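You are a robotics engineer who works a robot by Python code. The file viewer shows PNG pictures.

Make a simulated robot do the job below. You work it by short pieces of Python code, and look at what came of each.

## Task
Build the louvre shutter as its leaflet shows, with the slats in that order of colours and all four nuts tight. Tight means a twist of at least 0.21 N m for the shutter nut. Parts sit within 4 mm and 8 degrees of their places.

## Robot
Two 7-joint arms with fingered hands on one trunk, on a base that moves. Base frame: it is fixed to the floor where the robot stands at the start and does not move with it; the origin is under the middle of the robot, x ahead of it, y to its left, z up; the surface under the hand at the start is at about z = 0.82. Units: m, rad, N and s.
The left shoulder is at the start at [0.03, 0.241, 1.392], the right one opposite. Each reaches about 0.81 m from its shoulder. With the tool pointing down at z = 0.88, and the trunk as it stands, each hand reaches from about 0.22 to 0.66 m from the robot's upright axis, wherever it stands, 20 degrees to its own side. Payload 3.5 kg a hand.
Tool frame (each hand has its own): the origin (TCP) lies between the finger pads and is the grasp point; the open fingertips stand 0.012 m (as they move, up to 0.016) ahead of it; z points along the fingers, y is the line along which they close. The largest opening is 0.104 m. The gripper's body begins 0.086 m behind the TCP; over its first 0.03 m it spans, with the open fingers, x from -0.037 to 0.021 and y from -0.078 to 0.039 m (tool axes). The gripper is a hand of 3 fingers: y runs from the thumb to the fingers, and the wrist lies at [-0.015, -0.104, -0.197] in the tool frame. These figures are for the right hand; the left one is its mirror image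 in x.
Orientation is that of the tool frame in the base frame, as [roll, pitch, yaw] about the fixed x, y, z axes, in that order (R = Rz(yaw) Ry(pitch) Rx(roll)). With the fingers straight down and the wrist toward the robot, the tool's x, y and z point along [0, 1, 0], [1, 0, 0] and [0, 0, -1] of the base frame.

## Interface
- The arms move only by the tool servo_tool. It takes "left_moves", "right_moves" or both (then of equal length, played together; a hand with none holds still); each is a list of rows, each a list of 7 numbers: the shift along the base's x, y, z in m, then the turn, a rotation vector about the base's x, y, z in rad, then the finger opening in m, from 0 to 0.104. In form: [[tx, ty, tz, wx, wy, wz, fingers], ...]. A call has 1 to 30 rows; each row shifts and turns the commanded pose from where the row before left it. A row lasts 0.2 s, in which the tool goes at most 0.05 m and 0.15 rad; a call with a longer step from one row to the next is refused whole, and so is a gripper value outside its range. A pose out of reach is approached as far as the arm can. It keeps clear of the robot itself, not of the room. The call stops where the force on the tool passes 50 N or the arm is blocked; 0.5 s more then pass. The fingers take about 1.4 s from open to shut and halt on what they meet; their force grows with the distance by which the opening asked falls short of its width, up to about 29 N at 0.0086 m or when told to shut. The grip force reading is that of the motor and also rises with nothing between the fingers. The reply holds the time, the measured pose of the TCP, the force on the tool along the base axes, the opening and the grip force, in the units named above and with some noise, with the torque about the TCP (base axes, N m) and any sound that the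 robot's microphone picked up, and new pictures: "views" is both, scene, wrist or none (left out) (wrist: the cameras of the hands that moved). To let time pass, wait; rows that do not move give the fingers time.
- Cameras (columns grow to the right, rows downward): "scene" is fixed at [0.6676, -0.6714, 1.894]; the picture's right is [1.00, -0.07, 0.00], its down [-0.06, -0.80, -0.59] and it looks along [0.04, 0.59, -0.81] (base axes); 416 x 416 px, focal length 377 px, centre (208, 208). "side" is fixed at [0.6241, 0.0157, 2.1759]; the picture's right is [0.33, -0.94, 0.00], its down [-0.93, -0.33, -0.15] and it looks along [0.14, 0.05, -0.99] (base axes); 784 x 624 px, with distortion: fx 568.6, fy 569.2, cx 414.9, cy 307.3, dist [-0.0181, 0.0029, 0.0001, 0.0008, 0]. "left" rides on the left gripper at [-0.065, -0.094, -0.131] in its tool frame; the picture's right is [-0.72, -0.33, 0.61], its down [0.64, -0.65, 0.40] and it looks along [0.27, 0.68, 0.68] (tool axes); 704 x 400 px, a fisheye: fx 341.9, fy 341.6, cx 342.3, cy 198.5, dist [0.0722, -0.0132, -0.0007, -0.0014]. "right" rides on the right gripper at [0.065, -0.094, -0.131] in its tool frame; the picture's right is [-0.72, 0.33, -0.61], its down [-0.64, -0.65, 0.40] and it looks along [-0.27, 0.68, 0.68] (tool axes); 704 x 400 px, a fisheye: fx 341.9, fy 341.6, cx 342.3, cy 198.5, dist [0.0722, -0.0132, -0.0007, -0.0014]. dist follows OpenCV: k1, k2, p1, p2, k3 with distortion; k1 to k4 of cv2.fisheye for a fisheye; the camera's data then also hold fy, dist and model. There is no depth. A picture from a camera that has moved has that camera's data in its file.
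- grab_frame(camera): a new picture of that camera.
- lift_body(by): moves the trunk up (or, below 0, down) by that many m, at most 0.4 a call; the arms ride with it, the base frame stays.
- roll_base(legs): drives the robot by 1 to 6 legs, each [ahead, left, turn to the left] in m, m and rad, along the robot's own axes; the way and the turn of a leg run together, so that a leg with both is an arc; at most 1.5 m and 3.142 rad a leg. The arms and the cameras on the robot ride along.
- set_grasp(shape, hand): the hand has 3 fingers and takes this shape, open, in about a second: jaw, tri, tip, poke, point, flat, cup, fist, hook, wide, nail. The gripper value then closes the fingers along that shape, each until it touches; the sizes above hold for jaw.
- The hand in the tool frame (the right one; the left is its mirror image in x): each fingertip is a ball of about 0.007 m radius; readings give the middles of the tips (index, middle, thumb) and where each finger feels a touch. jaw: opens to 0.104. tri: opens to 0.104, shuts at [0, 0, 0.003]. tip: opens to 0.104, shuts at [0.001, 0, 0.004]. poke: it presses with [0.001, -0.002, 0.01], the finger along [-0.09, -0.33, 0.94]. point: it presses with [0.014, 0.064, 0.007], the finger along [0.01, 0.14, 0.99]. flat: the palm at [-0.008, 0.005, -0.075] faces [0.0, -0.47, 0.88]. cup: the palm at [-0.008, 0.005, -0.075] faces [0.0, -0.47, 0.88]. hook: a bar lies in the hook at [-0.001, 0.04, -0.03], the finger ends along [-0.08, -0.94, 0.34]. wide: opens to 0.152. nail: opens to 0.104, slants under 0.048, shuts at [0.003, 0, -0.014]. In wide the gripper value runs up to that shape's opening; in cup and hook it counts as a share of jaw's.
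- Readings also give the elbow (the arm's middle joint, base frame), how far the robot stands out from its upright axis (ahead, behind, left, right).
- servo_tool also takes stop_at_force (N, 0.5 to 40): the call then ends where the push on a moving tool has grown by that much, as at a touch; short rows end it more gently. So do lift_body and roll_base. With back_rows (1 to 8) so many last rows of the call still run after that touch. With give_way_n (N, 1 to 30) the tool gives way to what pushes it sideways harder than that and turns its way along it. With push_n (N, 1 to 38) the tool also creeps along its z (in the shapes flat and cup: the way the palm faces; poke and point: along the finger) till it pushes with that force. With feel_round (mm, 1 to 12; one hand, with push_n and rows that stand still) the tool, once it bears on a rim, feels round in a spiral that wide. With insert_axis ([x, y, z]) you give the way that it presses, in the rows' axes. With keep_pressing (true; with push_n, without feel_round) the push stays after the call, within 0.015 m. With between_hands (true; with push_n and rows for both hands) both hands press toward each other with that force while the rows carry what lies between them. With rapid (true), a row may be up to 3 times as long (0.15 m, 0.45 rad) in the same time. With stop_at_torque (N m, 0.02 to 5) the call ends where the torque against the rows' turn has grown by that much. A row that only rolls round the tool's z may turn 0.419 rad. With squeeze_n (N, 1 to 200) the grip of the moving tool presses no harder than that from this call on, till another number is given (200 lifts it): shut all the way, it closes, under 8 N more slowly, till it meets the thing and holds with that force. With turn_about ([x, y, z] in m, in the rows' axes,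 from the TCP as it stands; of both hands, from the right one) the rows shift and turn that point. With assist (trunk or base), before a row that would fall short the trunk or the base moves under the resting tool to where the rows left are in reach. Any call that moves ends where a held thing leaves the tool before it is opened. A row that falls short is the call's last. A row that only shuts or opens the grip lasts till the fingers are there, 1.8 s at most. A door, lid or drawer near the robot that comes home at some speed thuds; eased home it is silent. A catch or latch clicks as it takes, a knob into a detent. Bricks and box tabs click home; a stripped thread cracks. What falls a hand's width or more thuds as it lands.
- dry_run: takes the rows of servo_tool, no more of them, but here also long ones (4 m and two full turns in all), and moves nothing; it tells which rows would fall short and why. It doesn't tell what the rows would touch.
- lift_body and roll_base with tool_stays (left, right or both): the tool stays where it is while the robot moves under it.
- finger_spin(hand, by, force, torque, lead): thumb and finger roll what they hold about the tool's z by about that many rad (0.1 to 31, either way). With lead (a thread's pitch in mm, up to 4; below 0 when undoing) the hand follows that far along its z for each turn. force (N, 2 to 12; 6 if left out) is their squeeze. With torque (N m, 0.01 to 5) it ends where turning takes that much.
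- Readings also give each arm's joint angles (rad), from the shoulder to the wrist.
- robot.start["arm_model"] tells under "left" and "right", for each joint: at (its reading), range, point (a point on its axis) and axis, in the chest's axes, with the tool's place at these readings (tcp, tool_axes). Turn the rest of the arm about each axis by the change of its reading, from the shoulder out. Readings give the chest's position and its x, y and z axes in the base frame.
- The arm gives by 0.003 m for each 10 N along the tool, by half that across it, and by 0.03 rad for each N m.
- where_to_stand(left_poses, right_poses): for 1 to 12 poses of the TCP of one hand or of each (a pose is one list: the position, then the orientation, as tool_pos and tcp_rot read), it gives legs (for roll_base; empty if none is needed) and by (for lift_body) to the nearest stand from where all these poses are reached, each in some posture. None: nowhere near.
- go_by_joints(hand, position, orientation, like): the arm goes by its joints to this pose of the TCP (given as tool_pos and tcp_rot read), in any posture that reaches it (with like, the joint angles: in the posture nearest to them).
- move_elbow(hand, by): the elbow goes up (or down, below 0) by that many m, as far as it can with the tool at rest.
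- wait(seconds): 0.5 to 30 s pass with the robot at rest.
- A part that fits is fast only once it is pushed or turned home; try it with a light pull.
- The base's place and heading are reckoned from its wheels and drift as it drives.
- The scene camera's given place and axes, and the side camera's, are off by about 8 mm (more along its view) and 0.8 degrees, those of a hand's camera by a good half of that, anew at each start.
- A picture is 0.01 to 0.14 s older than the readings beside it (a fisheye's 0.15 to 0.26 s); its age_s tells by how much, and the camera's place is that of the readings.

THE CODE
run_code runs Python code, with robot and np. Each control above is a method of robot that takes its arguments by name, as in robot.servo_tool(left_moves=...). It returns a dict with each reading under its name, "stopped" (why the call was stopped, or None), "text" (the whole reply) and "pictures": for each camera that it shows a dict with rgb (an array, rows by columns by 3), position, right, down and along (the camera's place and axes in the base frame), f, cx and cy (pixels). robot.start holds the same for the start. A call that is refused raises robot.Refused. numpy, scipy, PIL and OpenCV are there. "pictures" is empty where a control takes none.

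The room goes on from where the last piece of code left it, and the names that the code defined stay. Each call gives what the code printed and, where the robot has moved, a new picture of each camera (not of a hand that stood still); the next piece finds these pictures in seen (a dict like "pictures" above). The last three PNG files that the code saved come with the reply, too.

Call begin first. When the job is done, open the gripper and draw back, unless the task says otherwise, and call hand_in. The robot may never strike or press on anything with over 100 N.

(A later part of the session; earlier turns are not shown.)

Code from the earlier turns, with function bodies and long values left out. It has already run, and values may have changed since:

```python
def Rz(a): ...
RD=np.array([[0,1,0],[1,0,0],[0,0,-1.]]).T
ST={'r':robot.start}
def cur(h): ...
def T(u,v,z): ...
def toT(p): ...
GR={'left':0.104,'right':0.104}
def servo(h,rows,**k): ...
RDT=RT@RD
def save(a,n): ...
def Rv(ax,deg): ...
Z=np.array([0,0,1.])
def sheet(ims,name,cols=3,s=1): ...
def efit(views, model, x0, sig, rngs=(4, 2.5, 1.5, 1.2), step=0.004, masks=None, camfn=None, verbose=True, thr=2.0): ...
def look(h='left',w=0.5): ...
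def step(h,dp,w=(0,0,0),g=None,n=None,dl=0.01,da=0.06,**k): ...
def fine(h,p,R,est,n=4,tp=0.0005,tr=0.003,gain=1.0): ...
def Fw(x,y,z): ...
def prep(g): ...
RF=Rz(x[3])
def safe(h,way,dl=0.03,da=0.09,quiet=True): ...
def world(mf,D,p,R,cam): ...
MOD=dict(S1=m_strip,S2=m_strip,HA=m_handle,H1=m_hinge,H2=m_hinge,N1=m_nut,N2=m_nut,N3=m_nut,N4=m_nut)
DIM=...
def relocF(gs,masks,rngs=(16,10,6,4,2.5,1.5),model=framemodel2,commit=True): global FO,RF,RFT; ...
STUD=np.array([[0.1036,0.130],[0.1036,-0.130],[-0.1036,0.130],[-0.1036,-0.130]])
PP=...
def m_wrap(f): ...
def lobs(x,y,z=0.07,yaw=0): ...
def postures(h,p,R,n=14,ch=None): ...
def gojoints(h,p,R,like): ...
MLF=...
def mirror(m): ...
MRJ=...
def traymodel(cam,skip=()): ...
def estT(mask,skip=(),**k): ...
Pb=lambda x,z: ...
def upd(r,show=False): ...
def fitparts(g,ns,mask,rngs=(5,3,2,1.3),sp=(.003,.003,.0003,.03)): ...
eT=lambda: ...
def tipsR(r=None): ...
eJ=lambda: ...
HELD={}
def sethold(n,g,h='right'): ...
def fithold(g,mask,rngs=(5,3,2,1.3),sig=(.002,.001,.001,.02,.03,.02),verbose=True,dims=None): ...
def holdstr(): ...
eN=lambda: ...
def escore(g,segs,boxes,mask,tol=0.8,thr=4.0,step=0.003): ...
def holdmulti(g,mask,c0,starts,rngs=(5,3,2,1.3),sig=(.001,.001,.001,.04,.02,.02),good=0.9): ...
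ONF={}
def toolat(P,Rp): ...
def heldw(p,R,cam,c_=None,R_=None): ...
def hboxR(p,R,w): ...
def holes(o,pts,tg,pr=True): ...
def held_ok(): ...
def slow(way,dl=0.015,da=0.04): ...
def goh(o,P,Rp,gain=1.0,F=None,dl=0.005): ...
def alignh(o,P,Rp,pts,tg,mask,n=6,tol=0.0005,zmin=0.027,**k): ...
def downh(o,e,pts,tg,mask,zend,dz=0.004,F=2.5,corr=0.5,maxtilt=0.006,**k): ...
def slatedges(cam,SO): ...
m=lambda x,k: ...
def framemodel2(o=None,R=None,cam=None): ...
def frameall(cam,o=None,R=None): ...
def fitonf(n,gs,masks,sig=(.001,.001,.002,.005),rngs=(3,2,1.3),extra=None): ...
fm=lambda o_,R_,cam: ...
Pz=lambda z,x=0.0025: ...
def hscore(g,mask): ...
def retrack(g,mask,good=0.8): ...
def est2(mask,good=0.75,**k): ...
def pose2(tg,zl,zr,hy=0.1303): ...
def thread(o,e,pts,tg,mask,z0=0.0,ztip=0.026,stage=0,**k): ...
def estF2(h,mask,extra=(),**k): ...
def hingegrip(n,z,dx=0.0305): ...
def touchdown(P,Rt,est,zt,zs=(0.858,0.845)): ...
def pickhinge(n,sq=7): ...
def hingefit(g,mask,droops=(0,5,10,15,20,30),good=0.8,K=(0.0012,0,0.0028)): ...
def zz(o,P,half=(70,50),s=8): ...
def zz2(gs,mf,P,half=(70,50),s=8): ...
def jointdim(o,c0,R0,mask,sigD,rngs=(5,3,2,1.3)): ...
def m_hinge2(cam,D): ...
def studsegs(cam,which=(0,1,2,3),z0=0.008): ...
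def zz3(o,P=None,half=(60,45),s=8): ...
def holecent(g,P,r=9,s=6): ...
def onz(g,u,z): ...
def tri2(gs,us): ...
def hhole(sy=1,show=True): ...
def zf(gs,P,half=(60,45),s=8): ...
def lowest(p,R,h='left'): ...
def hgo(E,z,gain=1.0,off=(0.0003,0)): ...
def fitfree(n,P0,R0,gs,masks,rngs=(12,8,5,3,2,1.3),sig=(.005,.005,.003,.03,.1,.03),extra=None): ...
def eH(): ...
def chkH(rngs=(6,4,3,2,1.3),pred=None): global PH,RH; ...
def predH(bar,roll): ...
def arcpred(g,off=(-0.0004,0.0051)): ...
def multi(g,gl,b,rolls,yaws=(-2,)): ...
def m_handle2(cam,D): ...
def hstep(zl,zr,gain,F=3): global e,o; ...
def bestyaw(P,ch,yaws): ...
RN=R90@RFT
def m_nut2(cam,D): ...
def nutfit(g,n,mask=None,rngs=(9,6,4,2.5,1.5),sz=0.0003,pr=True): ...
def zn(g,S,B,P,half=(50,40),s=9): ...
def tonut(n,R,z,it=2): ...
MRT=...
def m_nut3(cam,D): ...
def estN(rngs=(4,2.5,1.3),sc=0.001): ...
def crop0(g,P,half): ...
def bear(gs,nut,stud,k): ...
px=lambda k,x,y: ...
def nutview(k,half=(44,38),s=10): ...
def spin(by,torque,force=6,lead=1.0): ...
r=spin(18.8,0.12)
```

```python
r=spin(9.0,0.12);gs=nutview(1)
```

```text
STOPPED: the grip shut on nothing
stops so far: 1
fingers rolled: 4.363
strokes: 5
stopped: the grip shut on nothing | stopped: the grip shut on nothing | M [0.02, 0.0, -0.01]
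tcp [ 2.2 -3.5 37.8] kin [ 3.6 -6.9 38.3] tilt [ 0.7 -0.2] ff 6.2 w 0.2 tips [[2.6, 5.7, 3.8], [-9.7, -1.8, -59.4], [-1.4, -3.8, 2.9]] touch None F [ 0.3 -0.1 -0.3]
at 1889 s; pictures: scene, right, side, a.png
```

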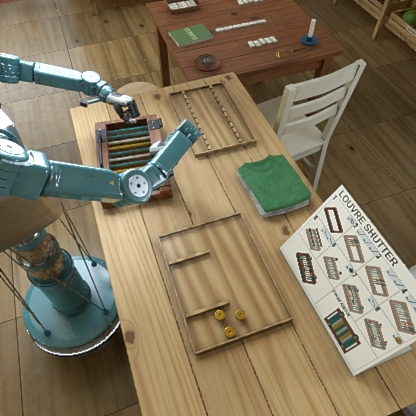

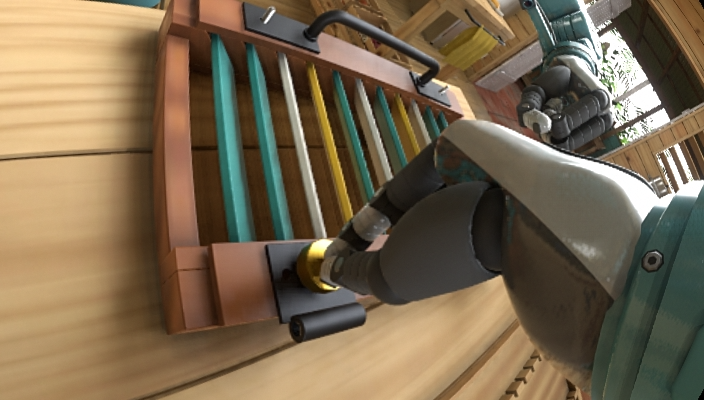

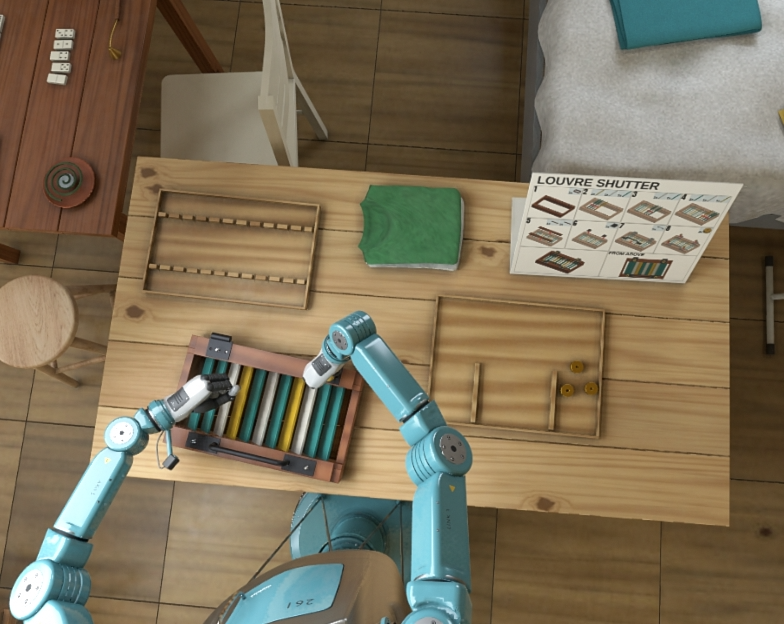

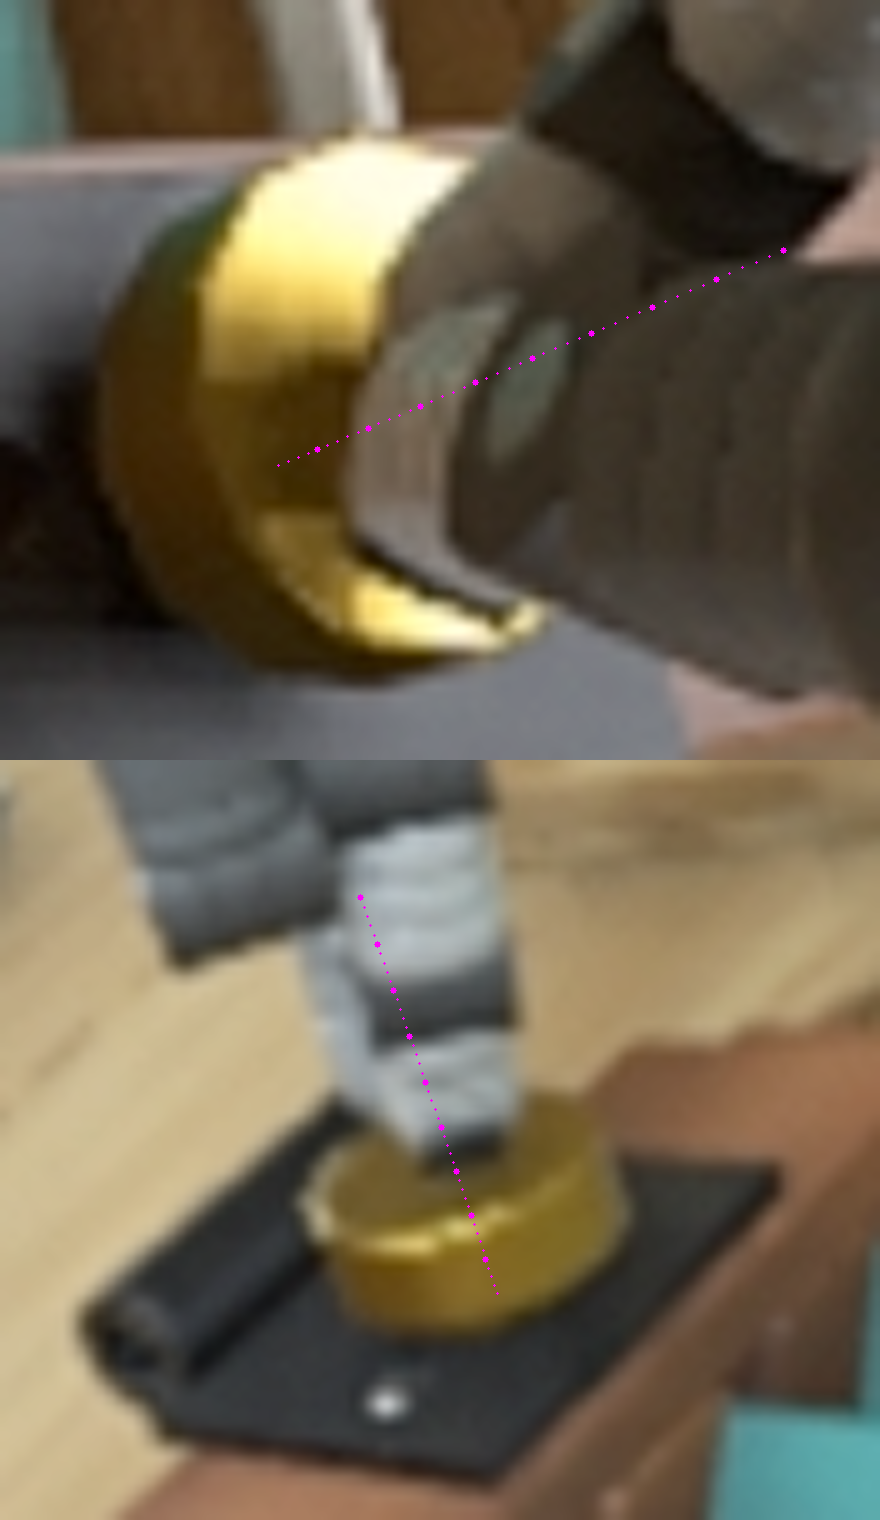

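```python
print(r['text'])
GR['right']=0.0
step('right',[0,0,0.012],dl=0.004);servo('right',[[0,0,0,0,0,0,0.040]]*2)
safe('right',[(Fw(*STUD[1],0.06),RN)],dl=0.01,da=0.06)
g=look('right');gl=look('left');ims=relocF([g,gl],[MRJ,MLF],model=fm,rngs=(12,8,5,3,2,1.5),commit=False);sheet(ims,'a.png',1)
```

```text
t: 1888.2
left_tool_pos: [0.5093, 0.3837, 0.962]
left_tcp_rot: [2.52, 0.316, 1.049]
left_force: [-0.3, 0.0, -0.1]
left_mean force: [0.03, 0.05, -0.02]
left_moment: [0.01, -0.01, 0.01]
left_gripper_width: 0.0
left_finger_force: 0.1
left_shape: fist
left_fingertips: [[-0.0066, -0.0055, -0.0575], [0.0101, -0.007, -0.0582], [-0.0197, 0.0185, -0.0195]]
left_joint angles: [0.92, 0.559, -1.285, 1.206, -0.579, 0.576, 1.778]
left_elbow: [0.0975, 0.5008, 1.1489]
right_tool_pos: [0.595, 0.2149, 0.9061]
right_tcp_rot: [-3.13, 0.01, -2.199]
right_force: [0.0, -1.0, 0.2]
right_mean force: [-0.09, 0.19, 0.52]
right_moment: [0.02, 0.0, -0.01]
right_gripper_width: 0.0002
right_finger_force: 19.9
right_shape: tip
right_fingertips: [[0.001, 0.0067, 0.0041], [-0.0097, -0.0018, -0.0594], [-0.0009, -0.0032, 0.0022]]
right_joint angles: [0.874, 0.347, -0.768, 1.005, 1.377, -1.496, -1.543]
right_elbow: [0.5236, -0.0579, 1.139]
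trunk travel left (down, up): [-0.415, 0.34]
robot x, y, heading: [0.1129, 0.0473, 0.629]
stands out: [0.58, 0.24, 0.45, 0.4]
chest position: [0.1303, 0.0598, 1.321]
chest axes: [[0.8077, 0.5871, -0.0543], [-0.5879, 0.8089, 0.0], [0.0439, 0.0319, 0.9985]]
stops so far: 1
fingers rolled: 4.363
strokes: 5
stopped: the grip shut on nothing
efit n 2386 med px 0.35 inl 0.72
[ 1.64 -2.37  0.26] 0.06 [[-0.7 -0.2 -0.5  0.9 -4.8 -1.5]
 [ 0.7  0.3  0.4 -1.   5.4  2.7]]
at 1896 s; pictures: scene, right, side, a.png
```

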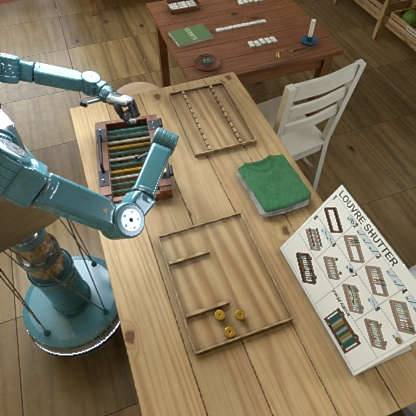

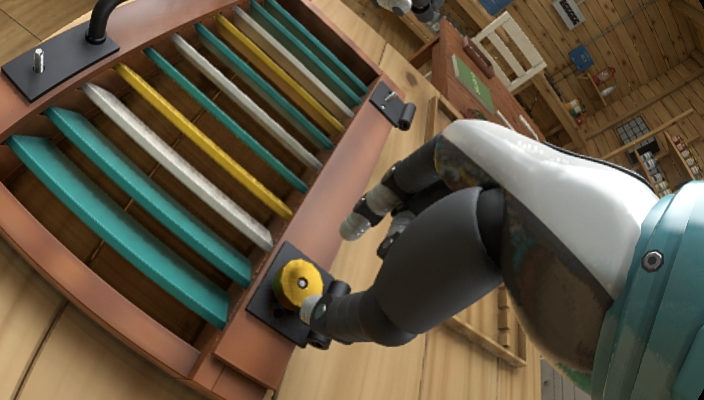

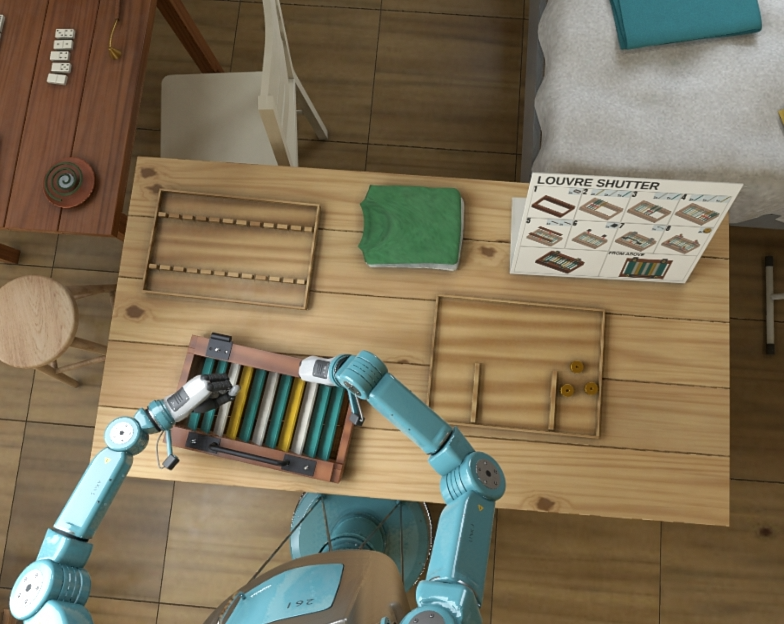

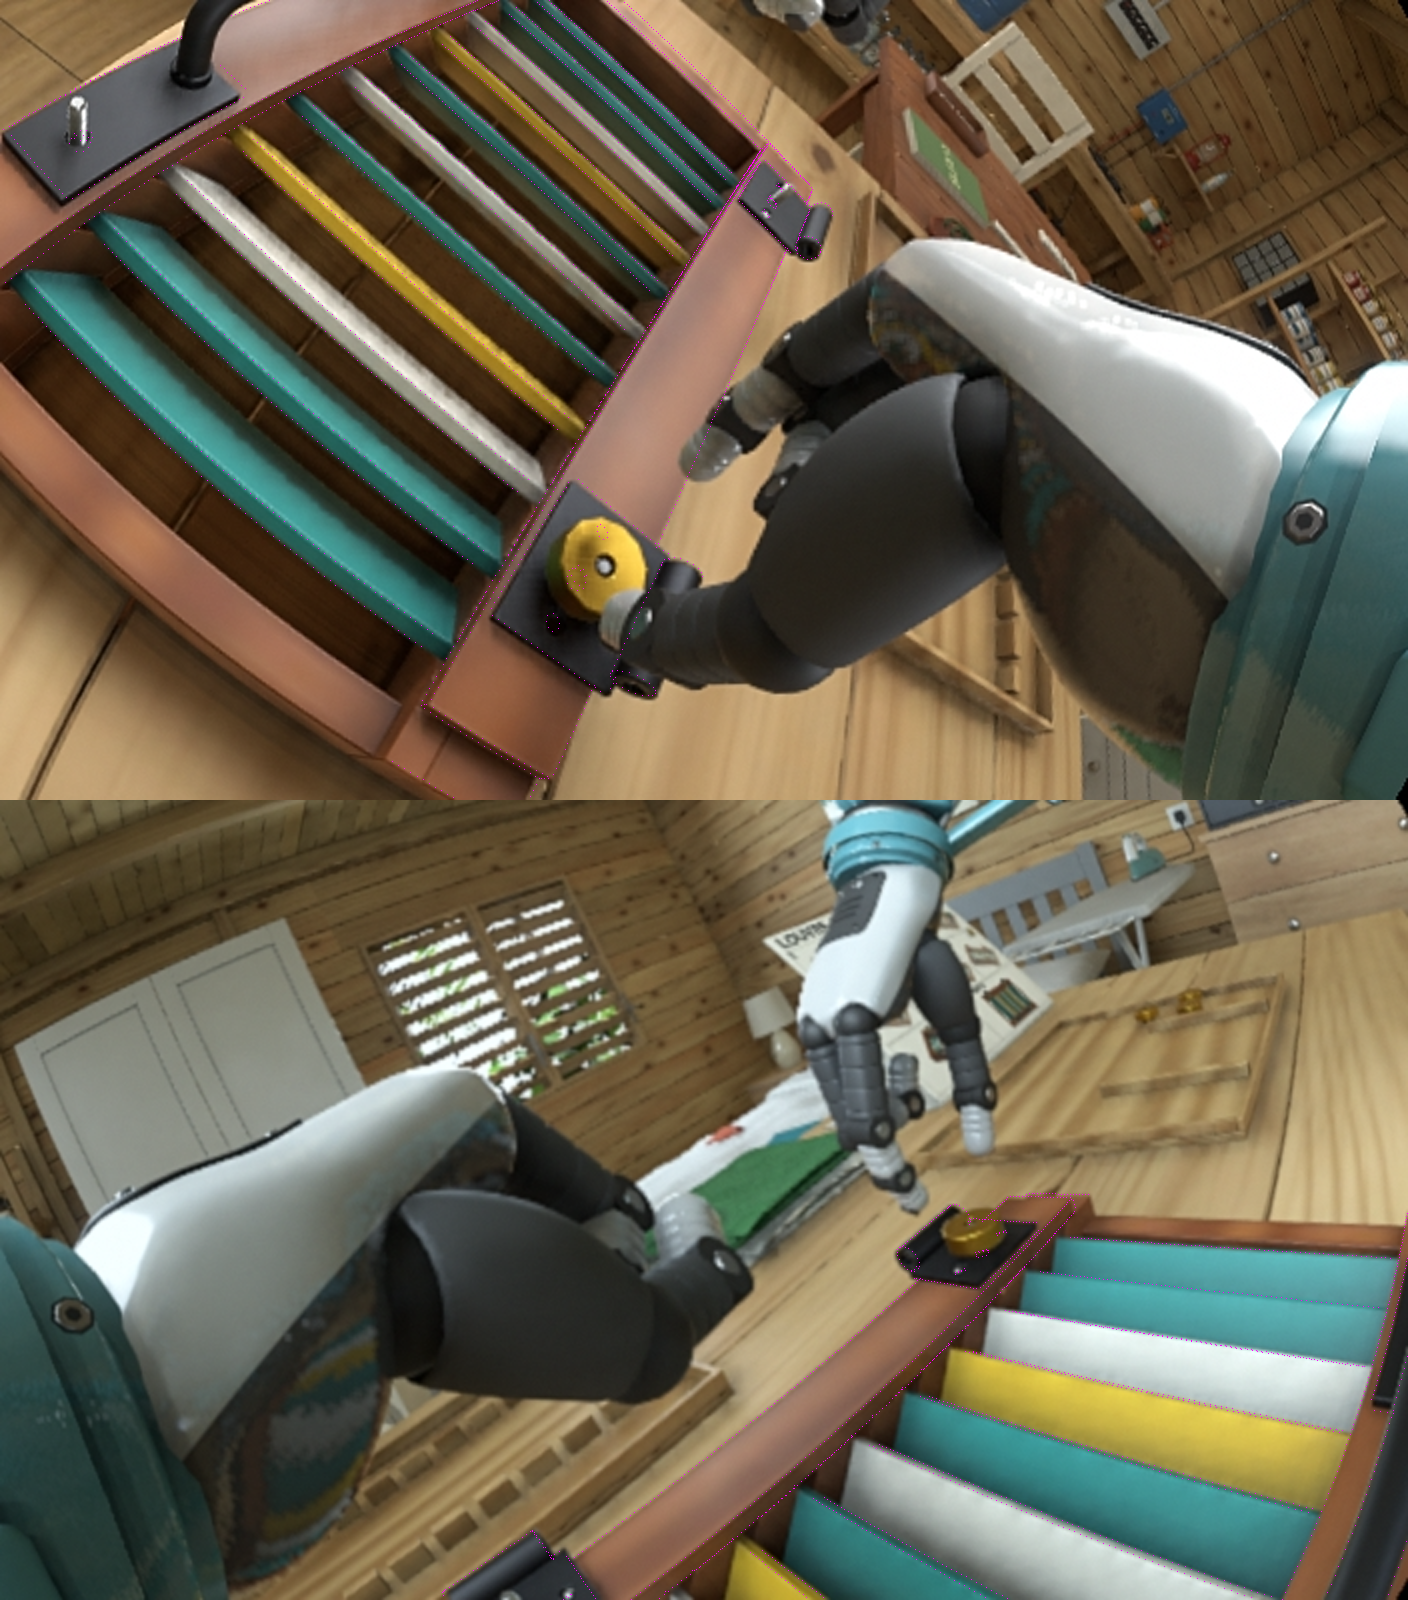

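```python
ims=relocF([g,gl],[MRJ,MLF],model=fm,rngs=(12,8,5,3,2,1.5))
def wrench(n=4,dt=0.5):
    F=[];M=[]
    for i in range(n):
        r=upd(robot.wait(seconds=dt));F.append(r['right_mean force']);M.append(r['right_moment'])
    return RF.T@np.mean(F,0),RF.T@np.mean(M,0)
def nutc(g,k,ztop=0.026):
    # centre of the seated nut by its outline
    m=lambda x,kk:world(m_nut2,[0.0143,0.0106,0.0029],Fw(STUD[k][0]+x[0],STUD[k][1]+x[1],ztop-0.0106),RF,g['position'])
    x,sd=efit([g],m,np.zeros(2),(.002,.002),rngs=(5,3,2,1.3),step=0.0015,masks=[MRJ],verbose=False)
    return x,escore(dict(g,f32b=prep(g)),*m(x,0),MRJ)
eF=lambda:estF2('right',MRJ)
R15=RF@Rv(Z,105)@RD;OFF=np.array([-0.0015,-0.0007])
g=fine('right',Fw(*(STUD[1]+OFF),0.042),R15,eF,n=2,tp=0.0008,tr=0.008)
g=fine('right',Fw(*(STUD[1]+OFF),0.0248),R15,eF,n=3,tp=0.0007,tr=0.008);print(tipsR(),nutc(g,1))
F0,M0=wrench(6);print(F0.round(2),M0.round(3))
r=servo('right',[[0,0,0,0,0,0,0.032],[0,0,0,0,0,0,0.0],[0,0,0,0,0,0,0.0]],squeeze_n=6);F1,M1=wrench(3);print(tipsR(),F1.round(2),M1.round(3));gs=nutview(1)
```

```text
efit n 2386 med px 0.35 inl 0.72
[ 1.64 -2.37  0.26] 0.06 [[-0.7 -0.2 -0.5  0.9 -4.8 -1.5]
 [ 0.7  0.3  0.4 -1.   5.4  2.7]]
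  fine 0 [ -0.75  -2.36 -17.91] [ -5.5   2.1 264.6] dx [-0.7 -0.2 -0.6  0.7 -3.8 -1.1]
  fine 1 [ 0.34 -0.16  0.8 ] [2.5 0.2 4.8] dx [-0.6 -1.4  0.2  0.1 -1.6 -0.8]
  fine 2 [ 0.36 -0.32  0.92] [ 1.8 -0.8 -3.7] dx [-0.4 -0.3 -0.8  1.2 -2.  -1.1]
  fine 0 [  0.24  -0.39 -16.48] [ 1.9  0.1 -3.7] dx [-0.3 -0.2 -0.6  1.3 -2.9 -1.1]
  fine 1 [-0.21  0.84 -1.38] [ 2.  -0.2  3.8] dx [-1.  -0.6 -0.5  0.4 -0.8 -0.6]
  fine 2 [-0.75  0.02 -0.04] [ 1.6  0.4 -4.3] dx [-0.  -0.7 -0.9 -0.3 -1.4 -1. ]
  fine 3 [ 0.32 -0.39 -0.09] [-1.5 -8.3  4.7] dx [-0.4 -0.3 -0.9  1.8 -2.6 -0.4]
ff 0.1 w 39.9 tips [[0.6, 27.7, 3.7], [-9.5, -4.4, -47.2], [-0.3, -28.2, 2.5]] touch None F [-0.1  0.   0. ] (array([-0.0008, -0.0006]), np.float64(0.6909963459084202))
[ 0.22 -0.09  0.06] [-0.009 -0.004  0.003]
ff 6.2 w 25.0 tips [[-0.1, 19.3, 4.3], [-8.2, -1.1, -57.9], [0.5, -20.6, 3.2]] touch [[-1.5, 14.0, 4.1], None, [1.0, -13.8, 3.5]] F [-0.1 -0.4  0.4] [-0.04 -0.43  0.59] [0.006 0.019 0.02 ]
tcp [-1.9 -0.6 24.2] kin [-1.6 -1.3 25.9] tilt [-0.5  0. ] ff 5.8 w 25.0 tips [[-0.1, 19.3, 4.3], [-8.2, -1.1, -57.9], [0.5, -20.6, 3.2]] touch [[-1.4, 12.9, 4.3], None, [0.8, -14.5, 3.1]] F [-0.  -0.6  1. ]
at 1911 s; pictures: scene, right, side, a.png
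```

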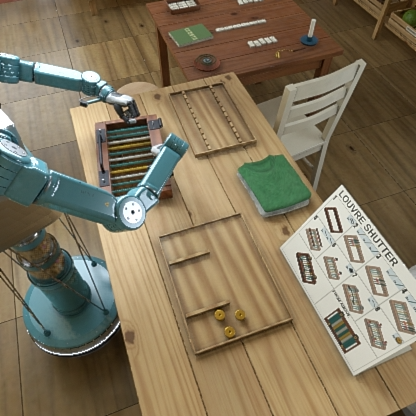

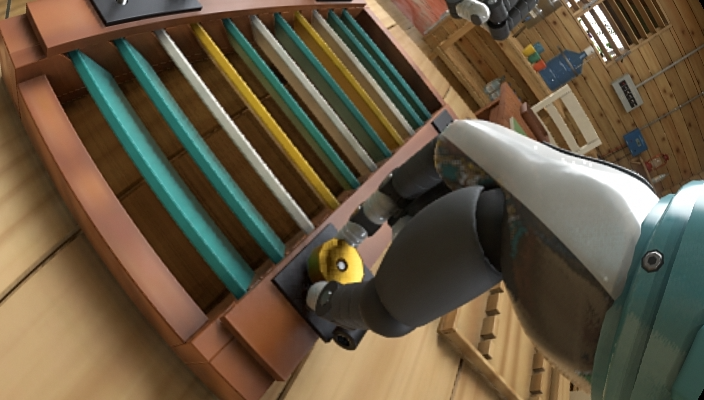

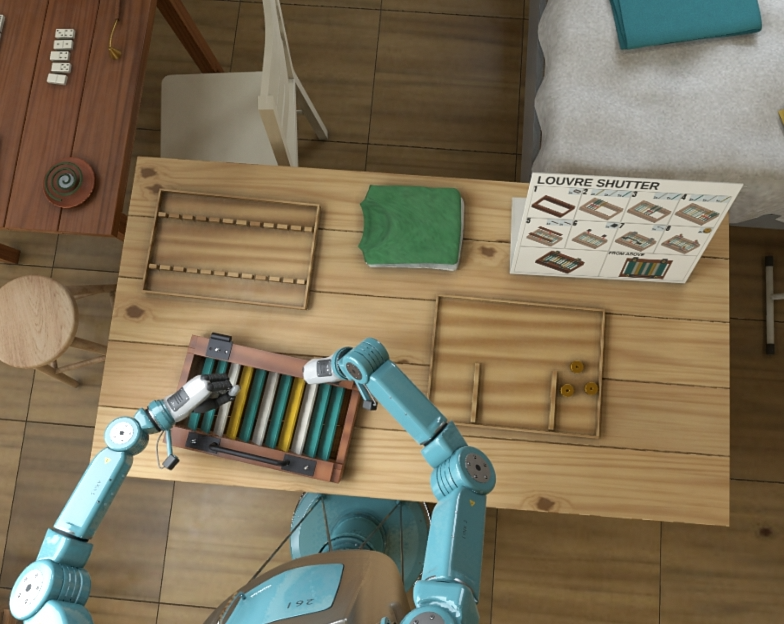

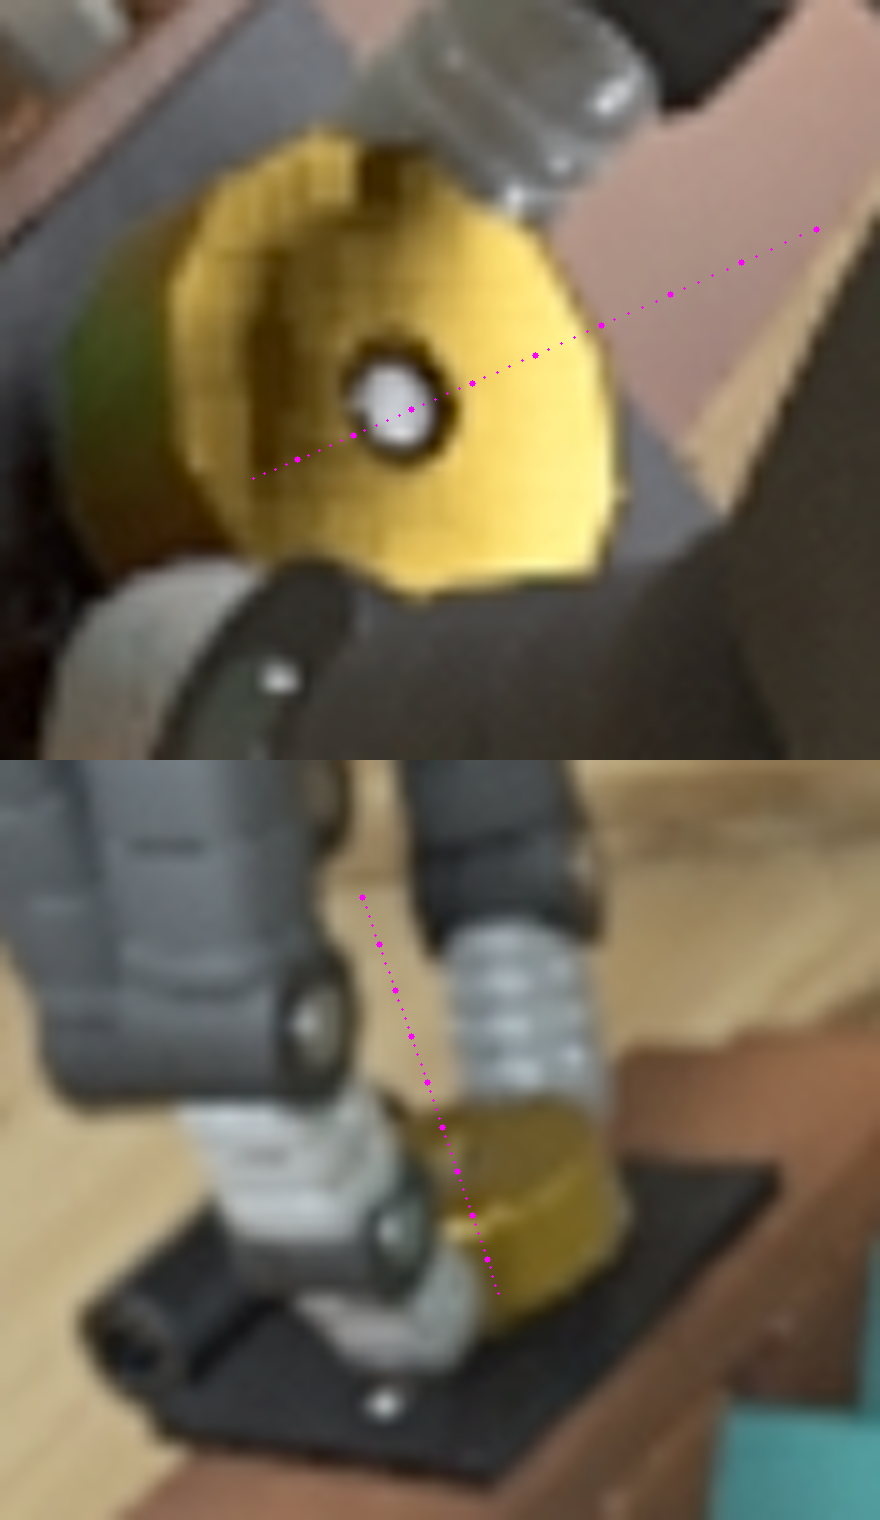

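```python
r=servo('right',[[0,0,0,0,0,0,0.0]]*3,squeeze_n=26);F1,M1=wrench(3);print(tipsR(),F1.round(2),M1.round(3))
def twist(tot,target=0.27,d=0.04,M0z=0.0):
    a=0;out=[]
    while a<tot-1e-6:
        r=servo('right',[[0,0,0,0,0,-d/2,0.0]]*2,stop_at_torque=0.15);a+=d
        F,M=wrench(3);tc=ST['r']['right_touch'];out.append(M[2]-M0z)
        print('  %.2f Mz %.3f F %s ff %.0f w %.1f'%(a,M[2]-M0z,F.round(1),ST['r']['right_finger_force'],ST['r']['right_gripper_width']*1000),None if not tc else [None if t is None else (np.array(t)*1000).round(1).tolist() for t in tc],r['stopped'] or '')
        if M[2]-M0z>=target or np.linalg.norm(F[:2])>5 or abs(F[2])>8 or not tc: break
    return out
out=twist(0.28,M0z=M0[2])
```

```text
ff 25.9 w 21.8 tips [[0.2, 17.4, 2.8], [-7.8, -1.7, -59.0], [-1.0, -19.3, 2.6]] touch [[-1.2, 13.8, 2.8], None, [0.0, -14.2, 2.9]] F [-0.2  0.3  0.1] [-0.2  -0.35  0.07] [ 0.008 -0.021  0.06 ]
  0.04 Mz 0.113 F [-2.6  0.2 -0.1] ff 26 w 21.0 [[-1.9, 13.8, 3.5], None, [0.6, -14.3, 2.6]] 
  0.08 Mz 0.203 F [-2.8  0.9 -0.1] ff 26 w 21.2 [[-1.1, 13.9, 3.9], None, [0.2, -14.2, 2.8]] 
  0.12 Mz 0.203 F [-1.8  1.1 -0.8] ff 26 w 21.3 [[-1.1, 13.8, 4.3], None, [1.1, -13.9, 3.4]] 
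  0.16 Mz 0.207 F [-0.5  0.1 -3.1] ff 26 w 21.0 [[-0.6, 13.8, 4.2], None, [0.2, -14.2, 3.2]] 
  0.20 Mz 0.213 F [-0.4 -0.5 -1.2] ff 26 w 21.0 [[-1.5, 13.5, 3.7], None, [-0.4, -13.9, 3.0]] 
  0.24 Mz 0.220 F [-0.3 -0.1 -1.2] ff 26 w 21.0 [[-0.8, 14.1, 4.0], None, [0.5, -13.5, 2.4]] 
  0.28 Mz 0.213 F [ 0.1 -0.1 -1.3] ff 26 w 21.0 [[-1.4, 13.4, 4.1], None, [0.6, -14.0, 2.7]]
at 1929 s; pictures: scene, right, side
```

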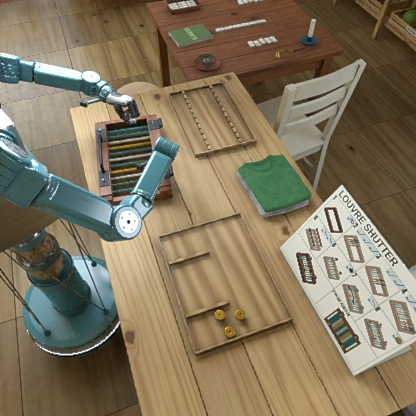

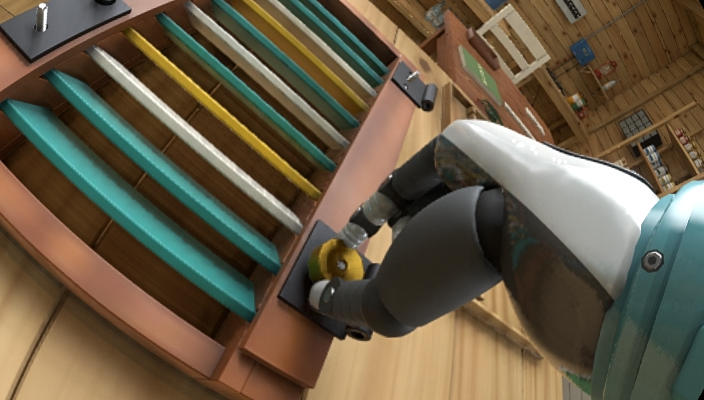

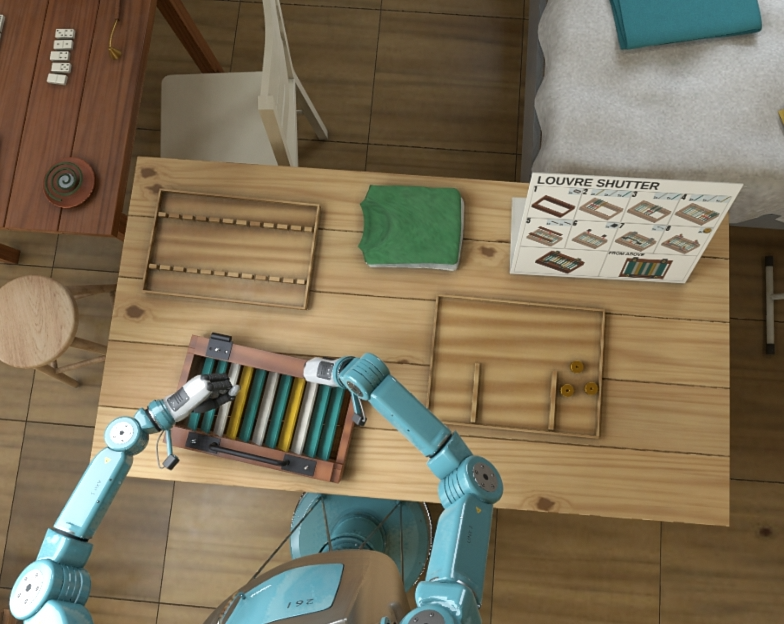

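```python
out=twist(0.30,d=0.06,M0z=M0[2])
g=look('right');gl=look('left');ims=relocF([g,gl],[MRT,MLF],model=fm,rngs=(8,5,3,2,1.5),commit=False)
```

```text
0.06 Mz 0.247 F [ 1.3  0.2 -0.1] ff 26 w 21.0 [[-0.5, 13.9, 3.5], None, [1.0, -13.7, 3.0]] 
  0.12 Mz 0.237 F [0.3 0.  0.1] ff 26 w 21.0 [[-1.6, 13.8, 3.9], None, [2.0, -14.1, 3.1]] 
  0.18 Mz 0.267 F [0.9 2.1 0. ] ff 26 w 21.0 [[-1.8, 13.9, 4.7], None, [0.8, -13.6, 3.0]] 
  0.24 Mz 0.270 F [ 0.8  0.2 -0.1] ff 26 w 21.1 [[-0.9, 13.9, 3.6], None, [0.5, -14.5, 2.9]] 
efit n 2018 med px 0.33 inl 0.73
[-0.45  0.06  0.05] 0.016 [[-0.2 -0.4 -0.5 -0.6 -5.3 -2. ]
 [ 0.2  0.4  0.5 -1.6  4.1  2.6]]
at 1939 s; pictures: scene, right, side
```

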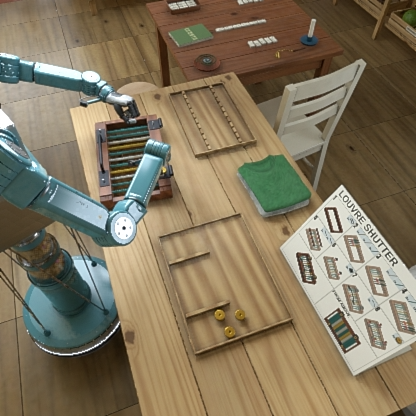

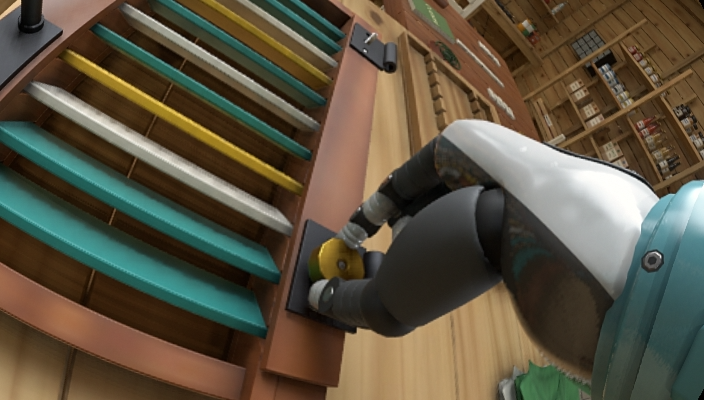

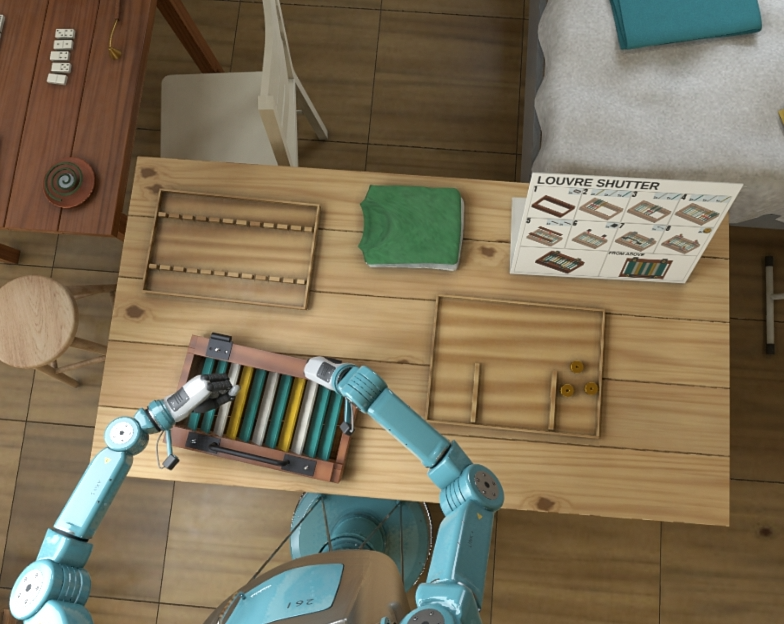

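```python
def letgo():
    servo('right',[[0,0,0,0,0,0.02,0.0]]*2);F,M=wrench(2);print('unloaded',M.round(3),F.round(1))
    servo('right',[[0,0,0,0,0,0,0.040]]*3);print(tipsR());step('right',[0,0,0.035],dl=0.006,stop_at_force=3)
letgo();HELD.clear();TQ={1:0.27}
def m_nutF(cam,D): return m_nut2(cam,D)
DIM['N1']=np.array([0.0143,0.0106,0.0029]);MOD['N1']=m_nut2;ONF['N1']=(STUD[1][0],STUD[1][1],0.0154,0)
servo('right',[[0,0,0,0,0,0,0.045]])
print({n:np.round(PP[n][:2],4) for n in PP})
safe('right',[(Fw(0.104,-0.15,0.085),RN),(T(0.64,-0.25,0.95),Rz(np.radians(30))@RDT),(T(0.675,-0.47,0.93),RDT),(T(0.686,-0.507,0.885),RDT)],dl=0.025)
g=look('right');S,B=nutfit(g,'N3');save(zn(g,S,B,T(*PP['N3'][:3]),(80,60),7),'a.png')
```

```text
unloaded [-0.001 -0.005  0.2  ] [ 0.7  0.4 -0.1]
ff 0.0 w 40.5 tips [[0.5, 27.1, 4.4], [-9.0, -3.3, -47.8], [-0.3, -28.0, 3.3]] touch None F [ 0.8 -0.  -0.7]
{'N2': array([ 0.6285, -0.4873]), 'N3': array([ 0.6862, -0.5069]), 'N4': array([ 0.6371, -0.5426])}
   N3 0.97 [ 683.8 -508.6  832.6] moved [-2.4 -1.7  0.1]
at 1952 s; pictures: scene, right, side, a.png
```

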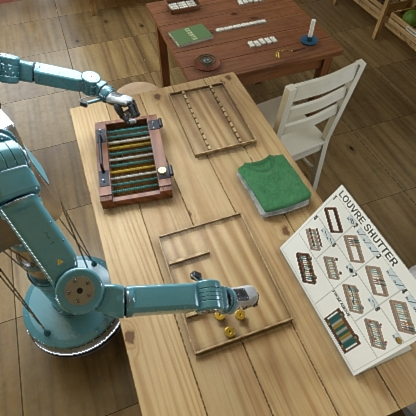

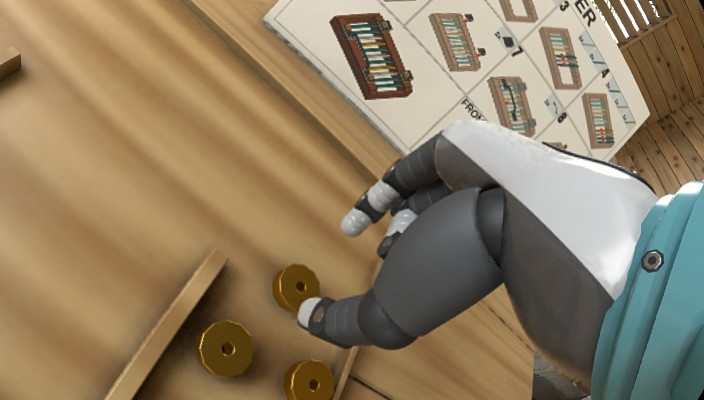

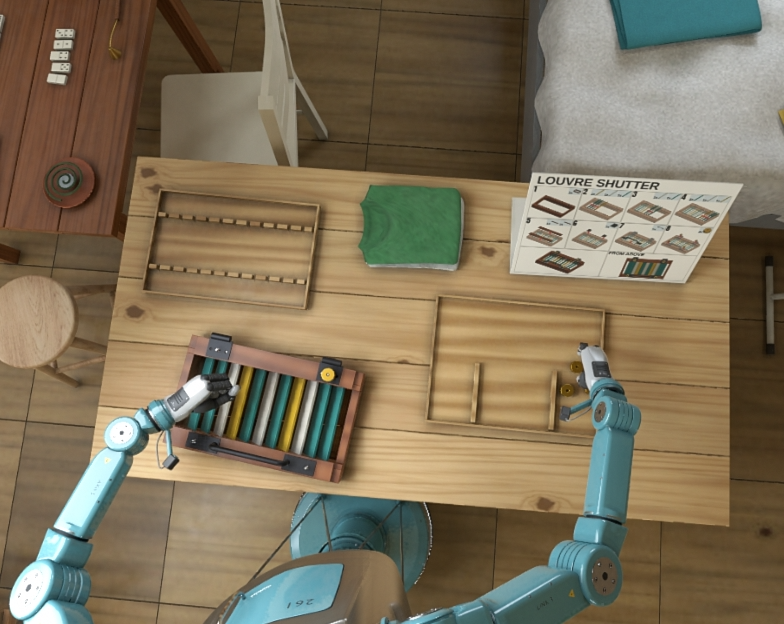

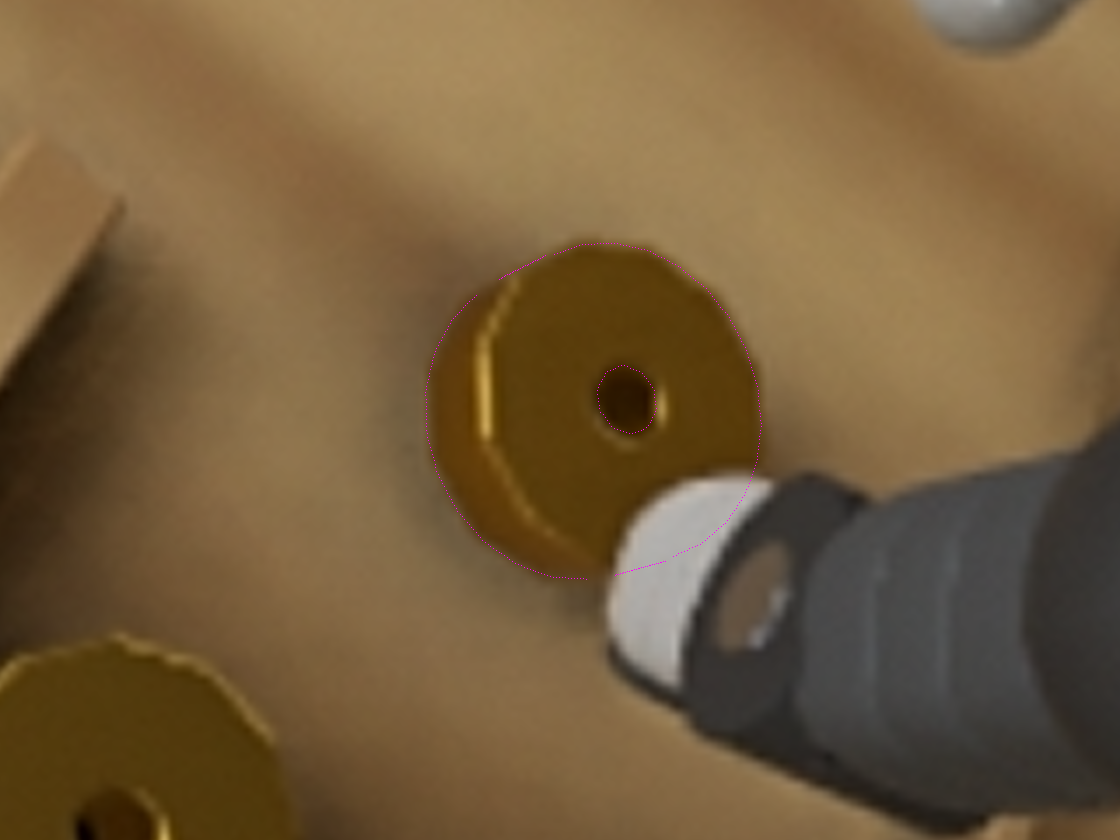

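```python
def picknut(n,R,w=0.040):
    servo('right',[[0,0,0,0,0,0,w]]*2)
    tonut(n,R,0.858,3);tonut(n,R,0.8415,3);print(toT(cur('right')[0]),tipsR())
    g=look('right');S,B=nutfit(g,n);c=g['R'].T@(T(*PP[n][:3])-g['p']);print('c',(c*1000).round(1))
    if abs(c[0])>0.0012:
        step('right',g['R']@np.array([c[0],0,0]),dl=0.001,stop_at_force=2);g=look('right');S,B=nutfit(g,n);c=g['R'].T@(T(*PP[n][:3])-g['p']);print('c',(c*1000).round(1))
    servo('right',[[0,0,0,0,0,0,0.034],[0,0,0,0,0,0,0.0],[0,0,0,0,0,0,0.0]],squeeze_n=6);g=look('right');print(tipsR())
    S,B=nutfit(g,n,mask=MRT,rngs=(5,3,2,1.3));HELD.clear();sethold(n,g);HELD['R']=RD.T.copy();HELD['R0']=RD.T.copy();print(holdstr());PP.pop(n)
    step('right',[0,0,0.018],dl=0.003);g=look('right',1.0);print(tipsR());held_ok()
    im=fithold(g,MRT,sig=(.001,.001,.0007,.03,.05,.001));save(im[380:720,480:900].repeat(2,0).repeat(2,1),'a.png')
picknut('N3',RDT)
```

```text
N3 1.00 [ 683.8 -508.6  832.6] moved [-0.1  0.   0.1]
   err [ -1.1  -3.3 -26.7] [ 4.  1. -1.]
   N3 0.94 [ 684.1 -508.5  832.5] moved [0.4 0.1 0. ]
   err [-1.9  0.3 -1.9] [-3.  3.  0.]
   N3 0.94 [ 684.5 -509.3  832.6] moved [ 0.3 -0.8  0.2]
   err [ 0.1 -0.3 -0. ] [ 5.  1. -0.]
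   N3 0.97 [ 684.5 -509.3  832.6] moved [-0.   0.   0.2]
   err [ -0.   -0.2 -16.6] [ 5.  1. -0.]
   N3 0.97 [ 684.5 -509.9  832.5] moved [ 0.1 -0.6  0. ]
   err [-1.1 -0.1 -0.1] [-5.  2. -0.]
   N3 0.88 [ 684.3 -509.2  832.5] moved [-0.3  0.7  0.1]
   err [-0.8  0.2 -0.1] [ 3. -7.  0.]
[ 0.6836 -0.5087  0.8403] ff 0.0 w 40.2 tips [[-0.4, 27.1, 3.7], [-9.2, -3.2, -46.8], [0.8, -28.2, 2.7]] touch None F [0.6 0.3 0.6]
   N3 0.87 [ 684.4 -509.   832.6] moved [0.2 0.1 0.2]
c [0.  0.2 8.3]
ff 6.4 w 25.4 tips [[-0.2, 16.8, 3.9], [-9.5, -4.2, -55.9], [0.2, -22.0, 2.2]] touch [[0.4, 12.4, 3.2], None, [0.8, -16.2, 3.3]] F [-0.4  0.3  0.1]
   N3 0.92 [ 681.5 -508.8  832.5] moved [-3.   0.2  0. ]
c [ 0.  -2.8  8.1] rot [0. 0. 0.]
ff 6.0 w 25.3 tips [[-0.2, 16.8, 3.9], [-9.2, -2.7, -59.4], [0.2, -22.0, 2.2]] touch [[0.3, 12.7, 3.8], None, [0.9, -16.0, 2.5]] F [-0.1  0.2 -0.6]
efit n 25 med px 0.24 inl 0.88
  held c [-0.2 -2.4  8.2] rot [-1.51 -0.78 -0.  ]
at 1967 s; pictures: scene, right, side, a.png
```

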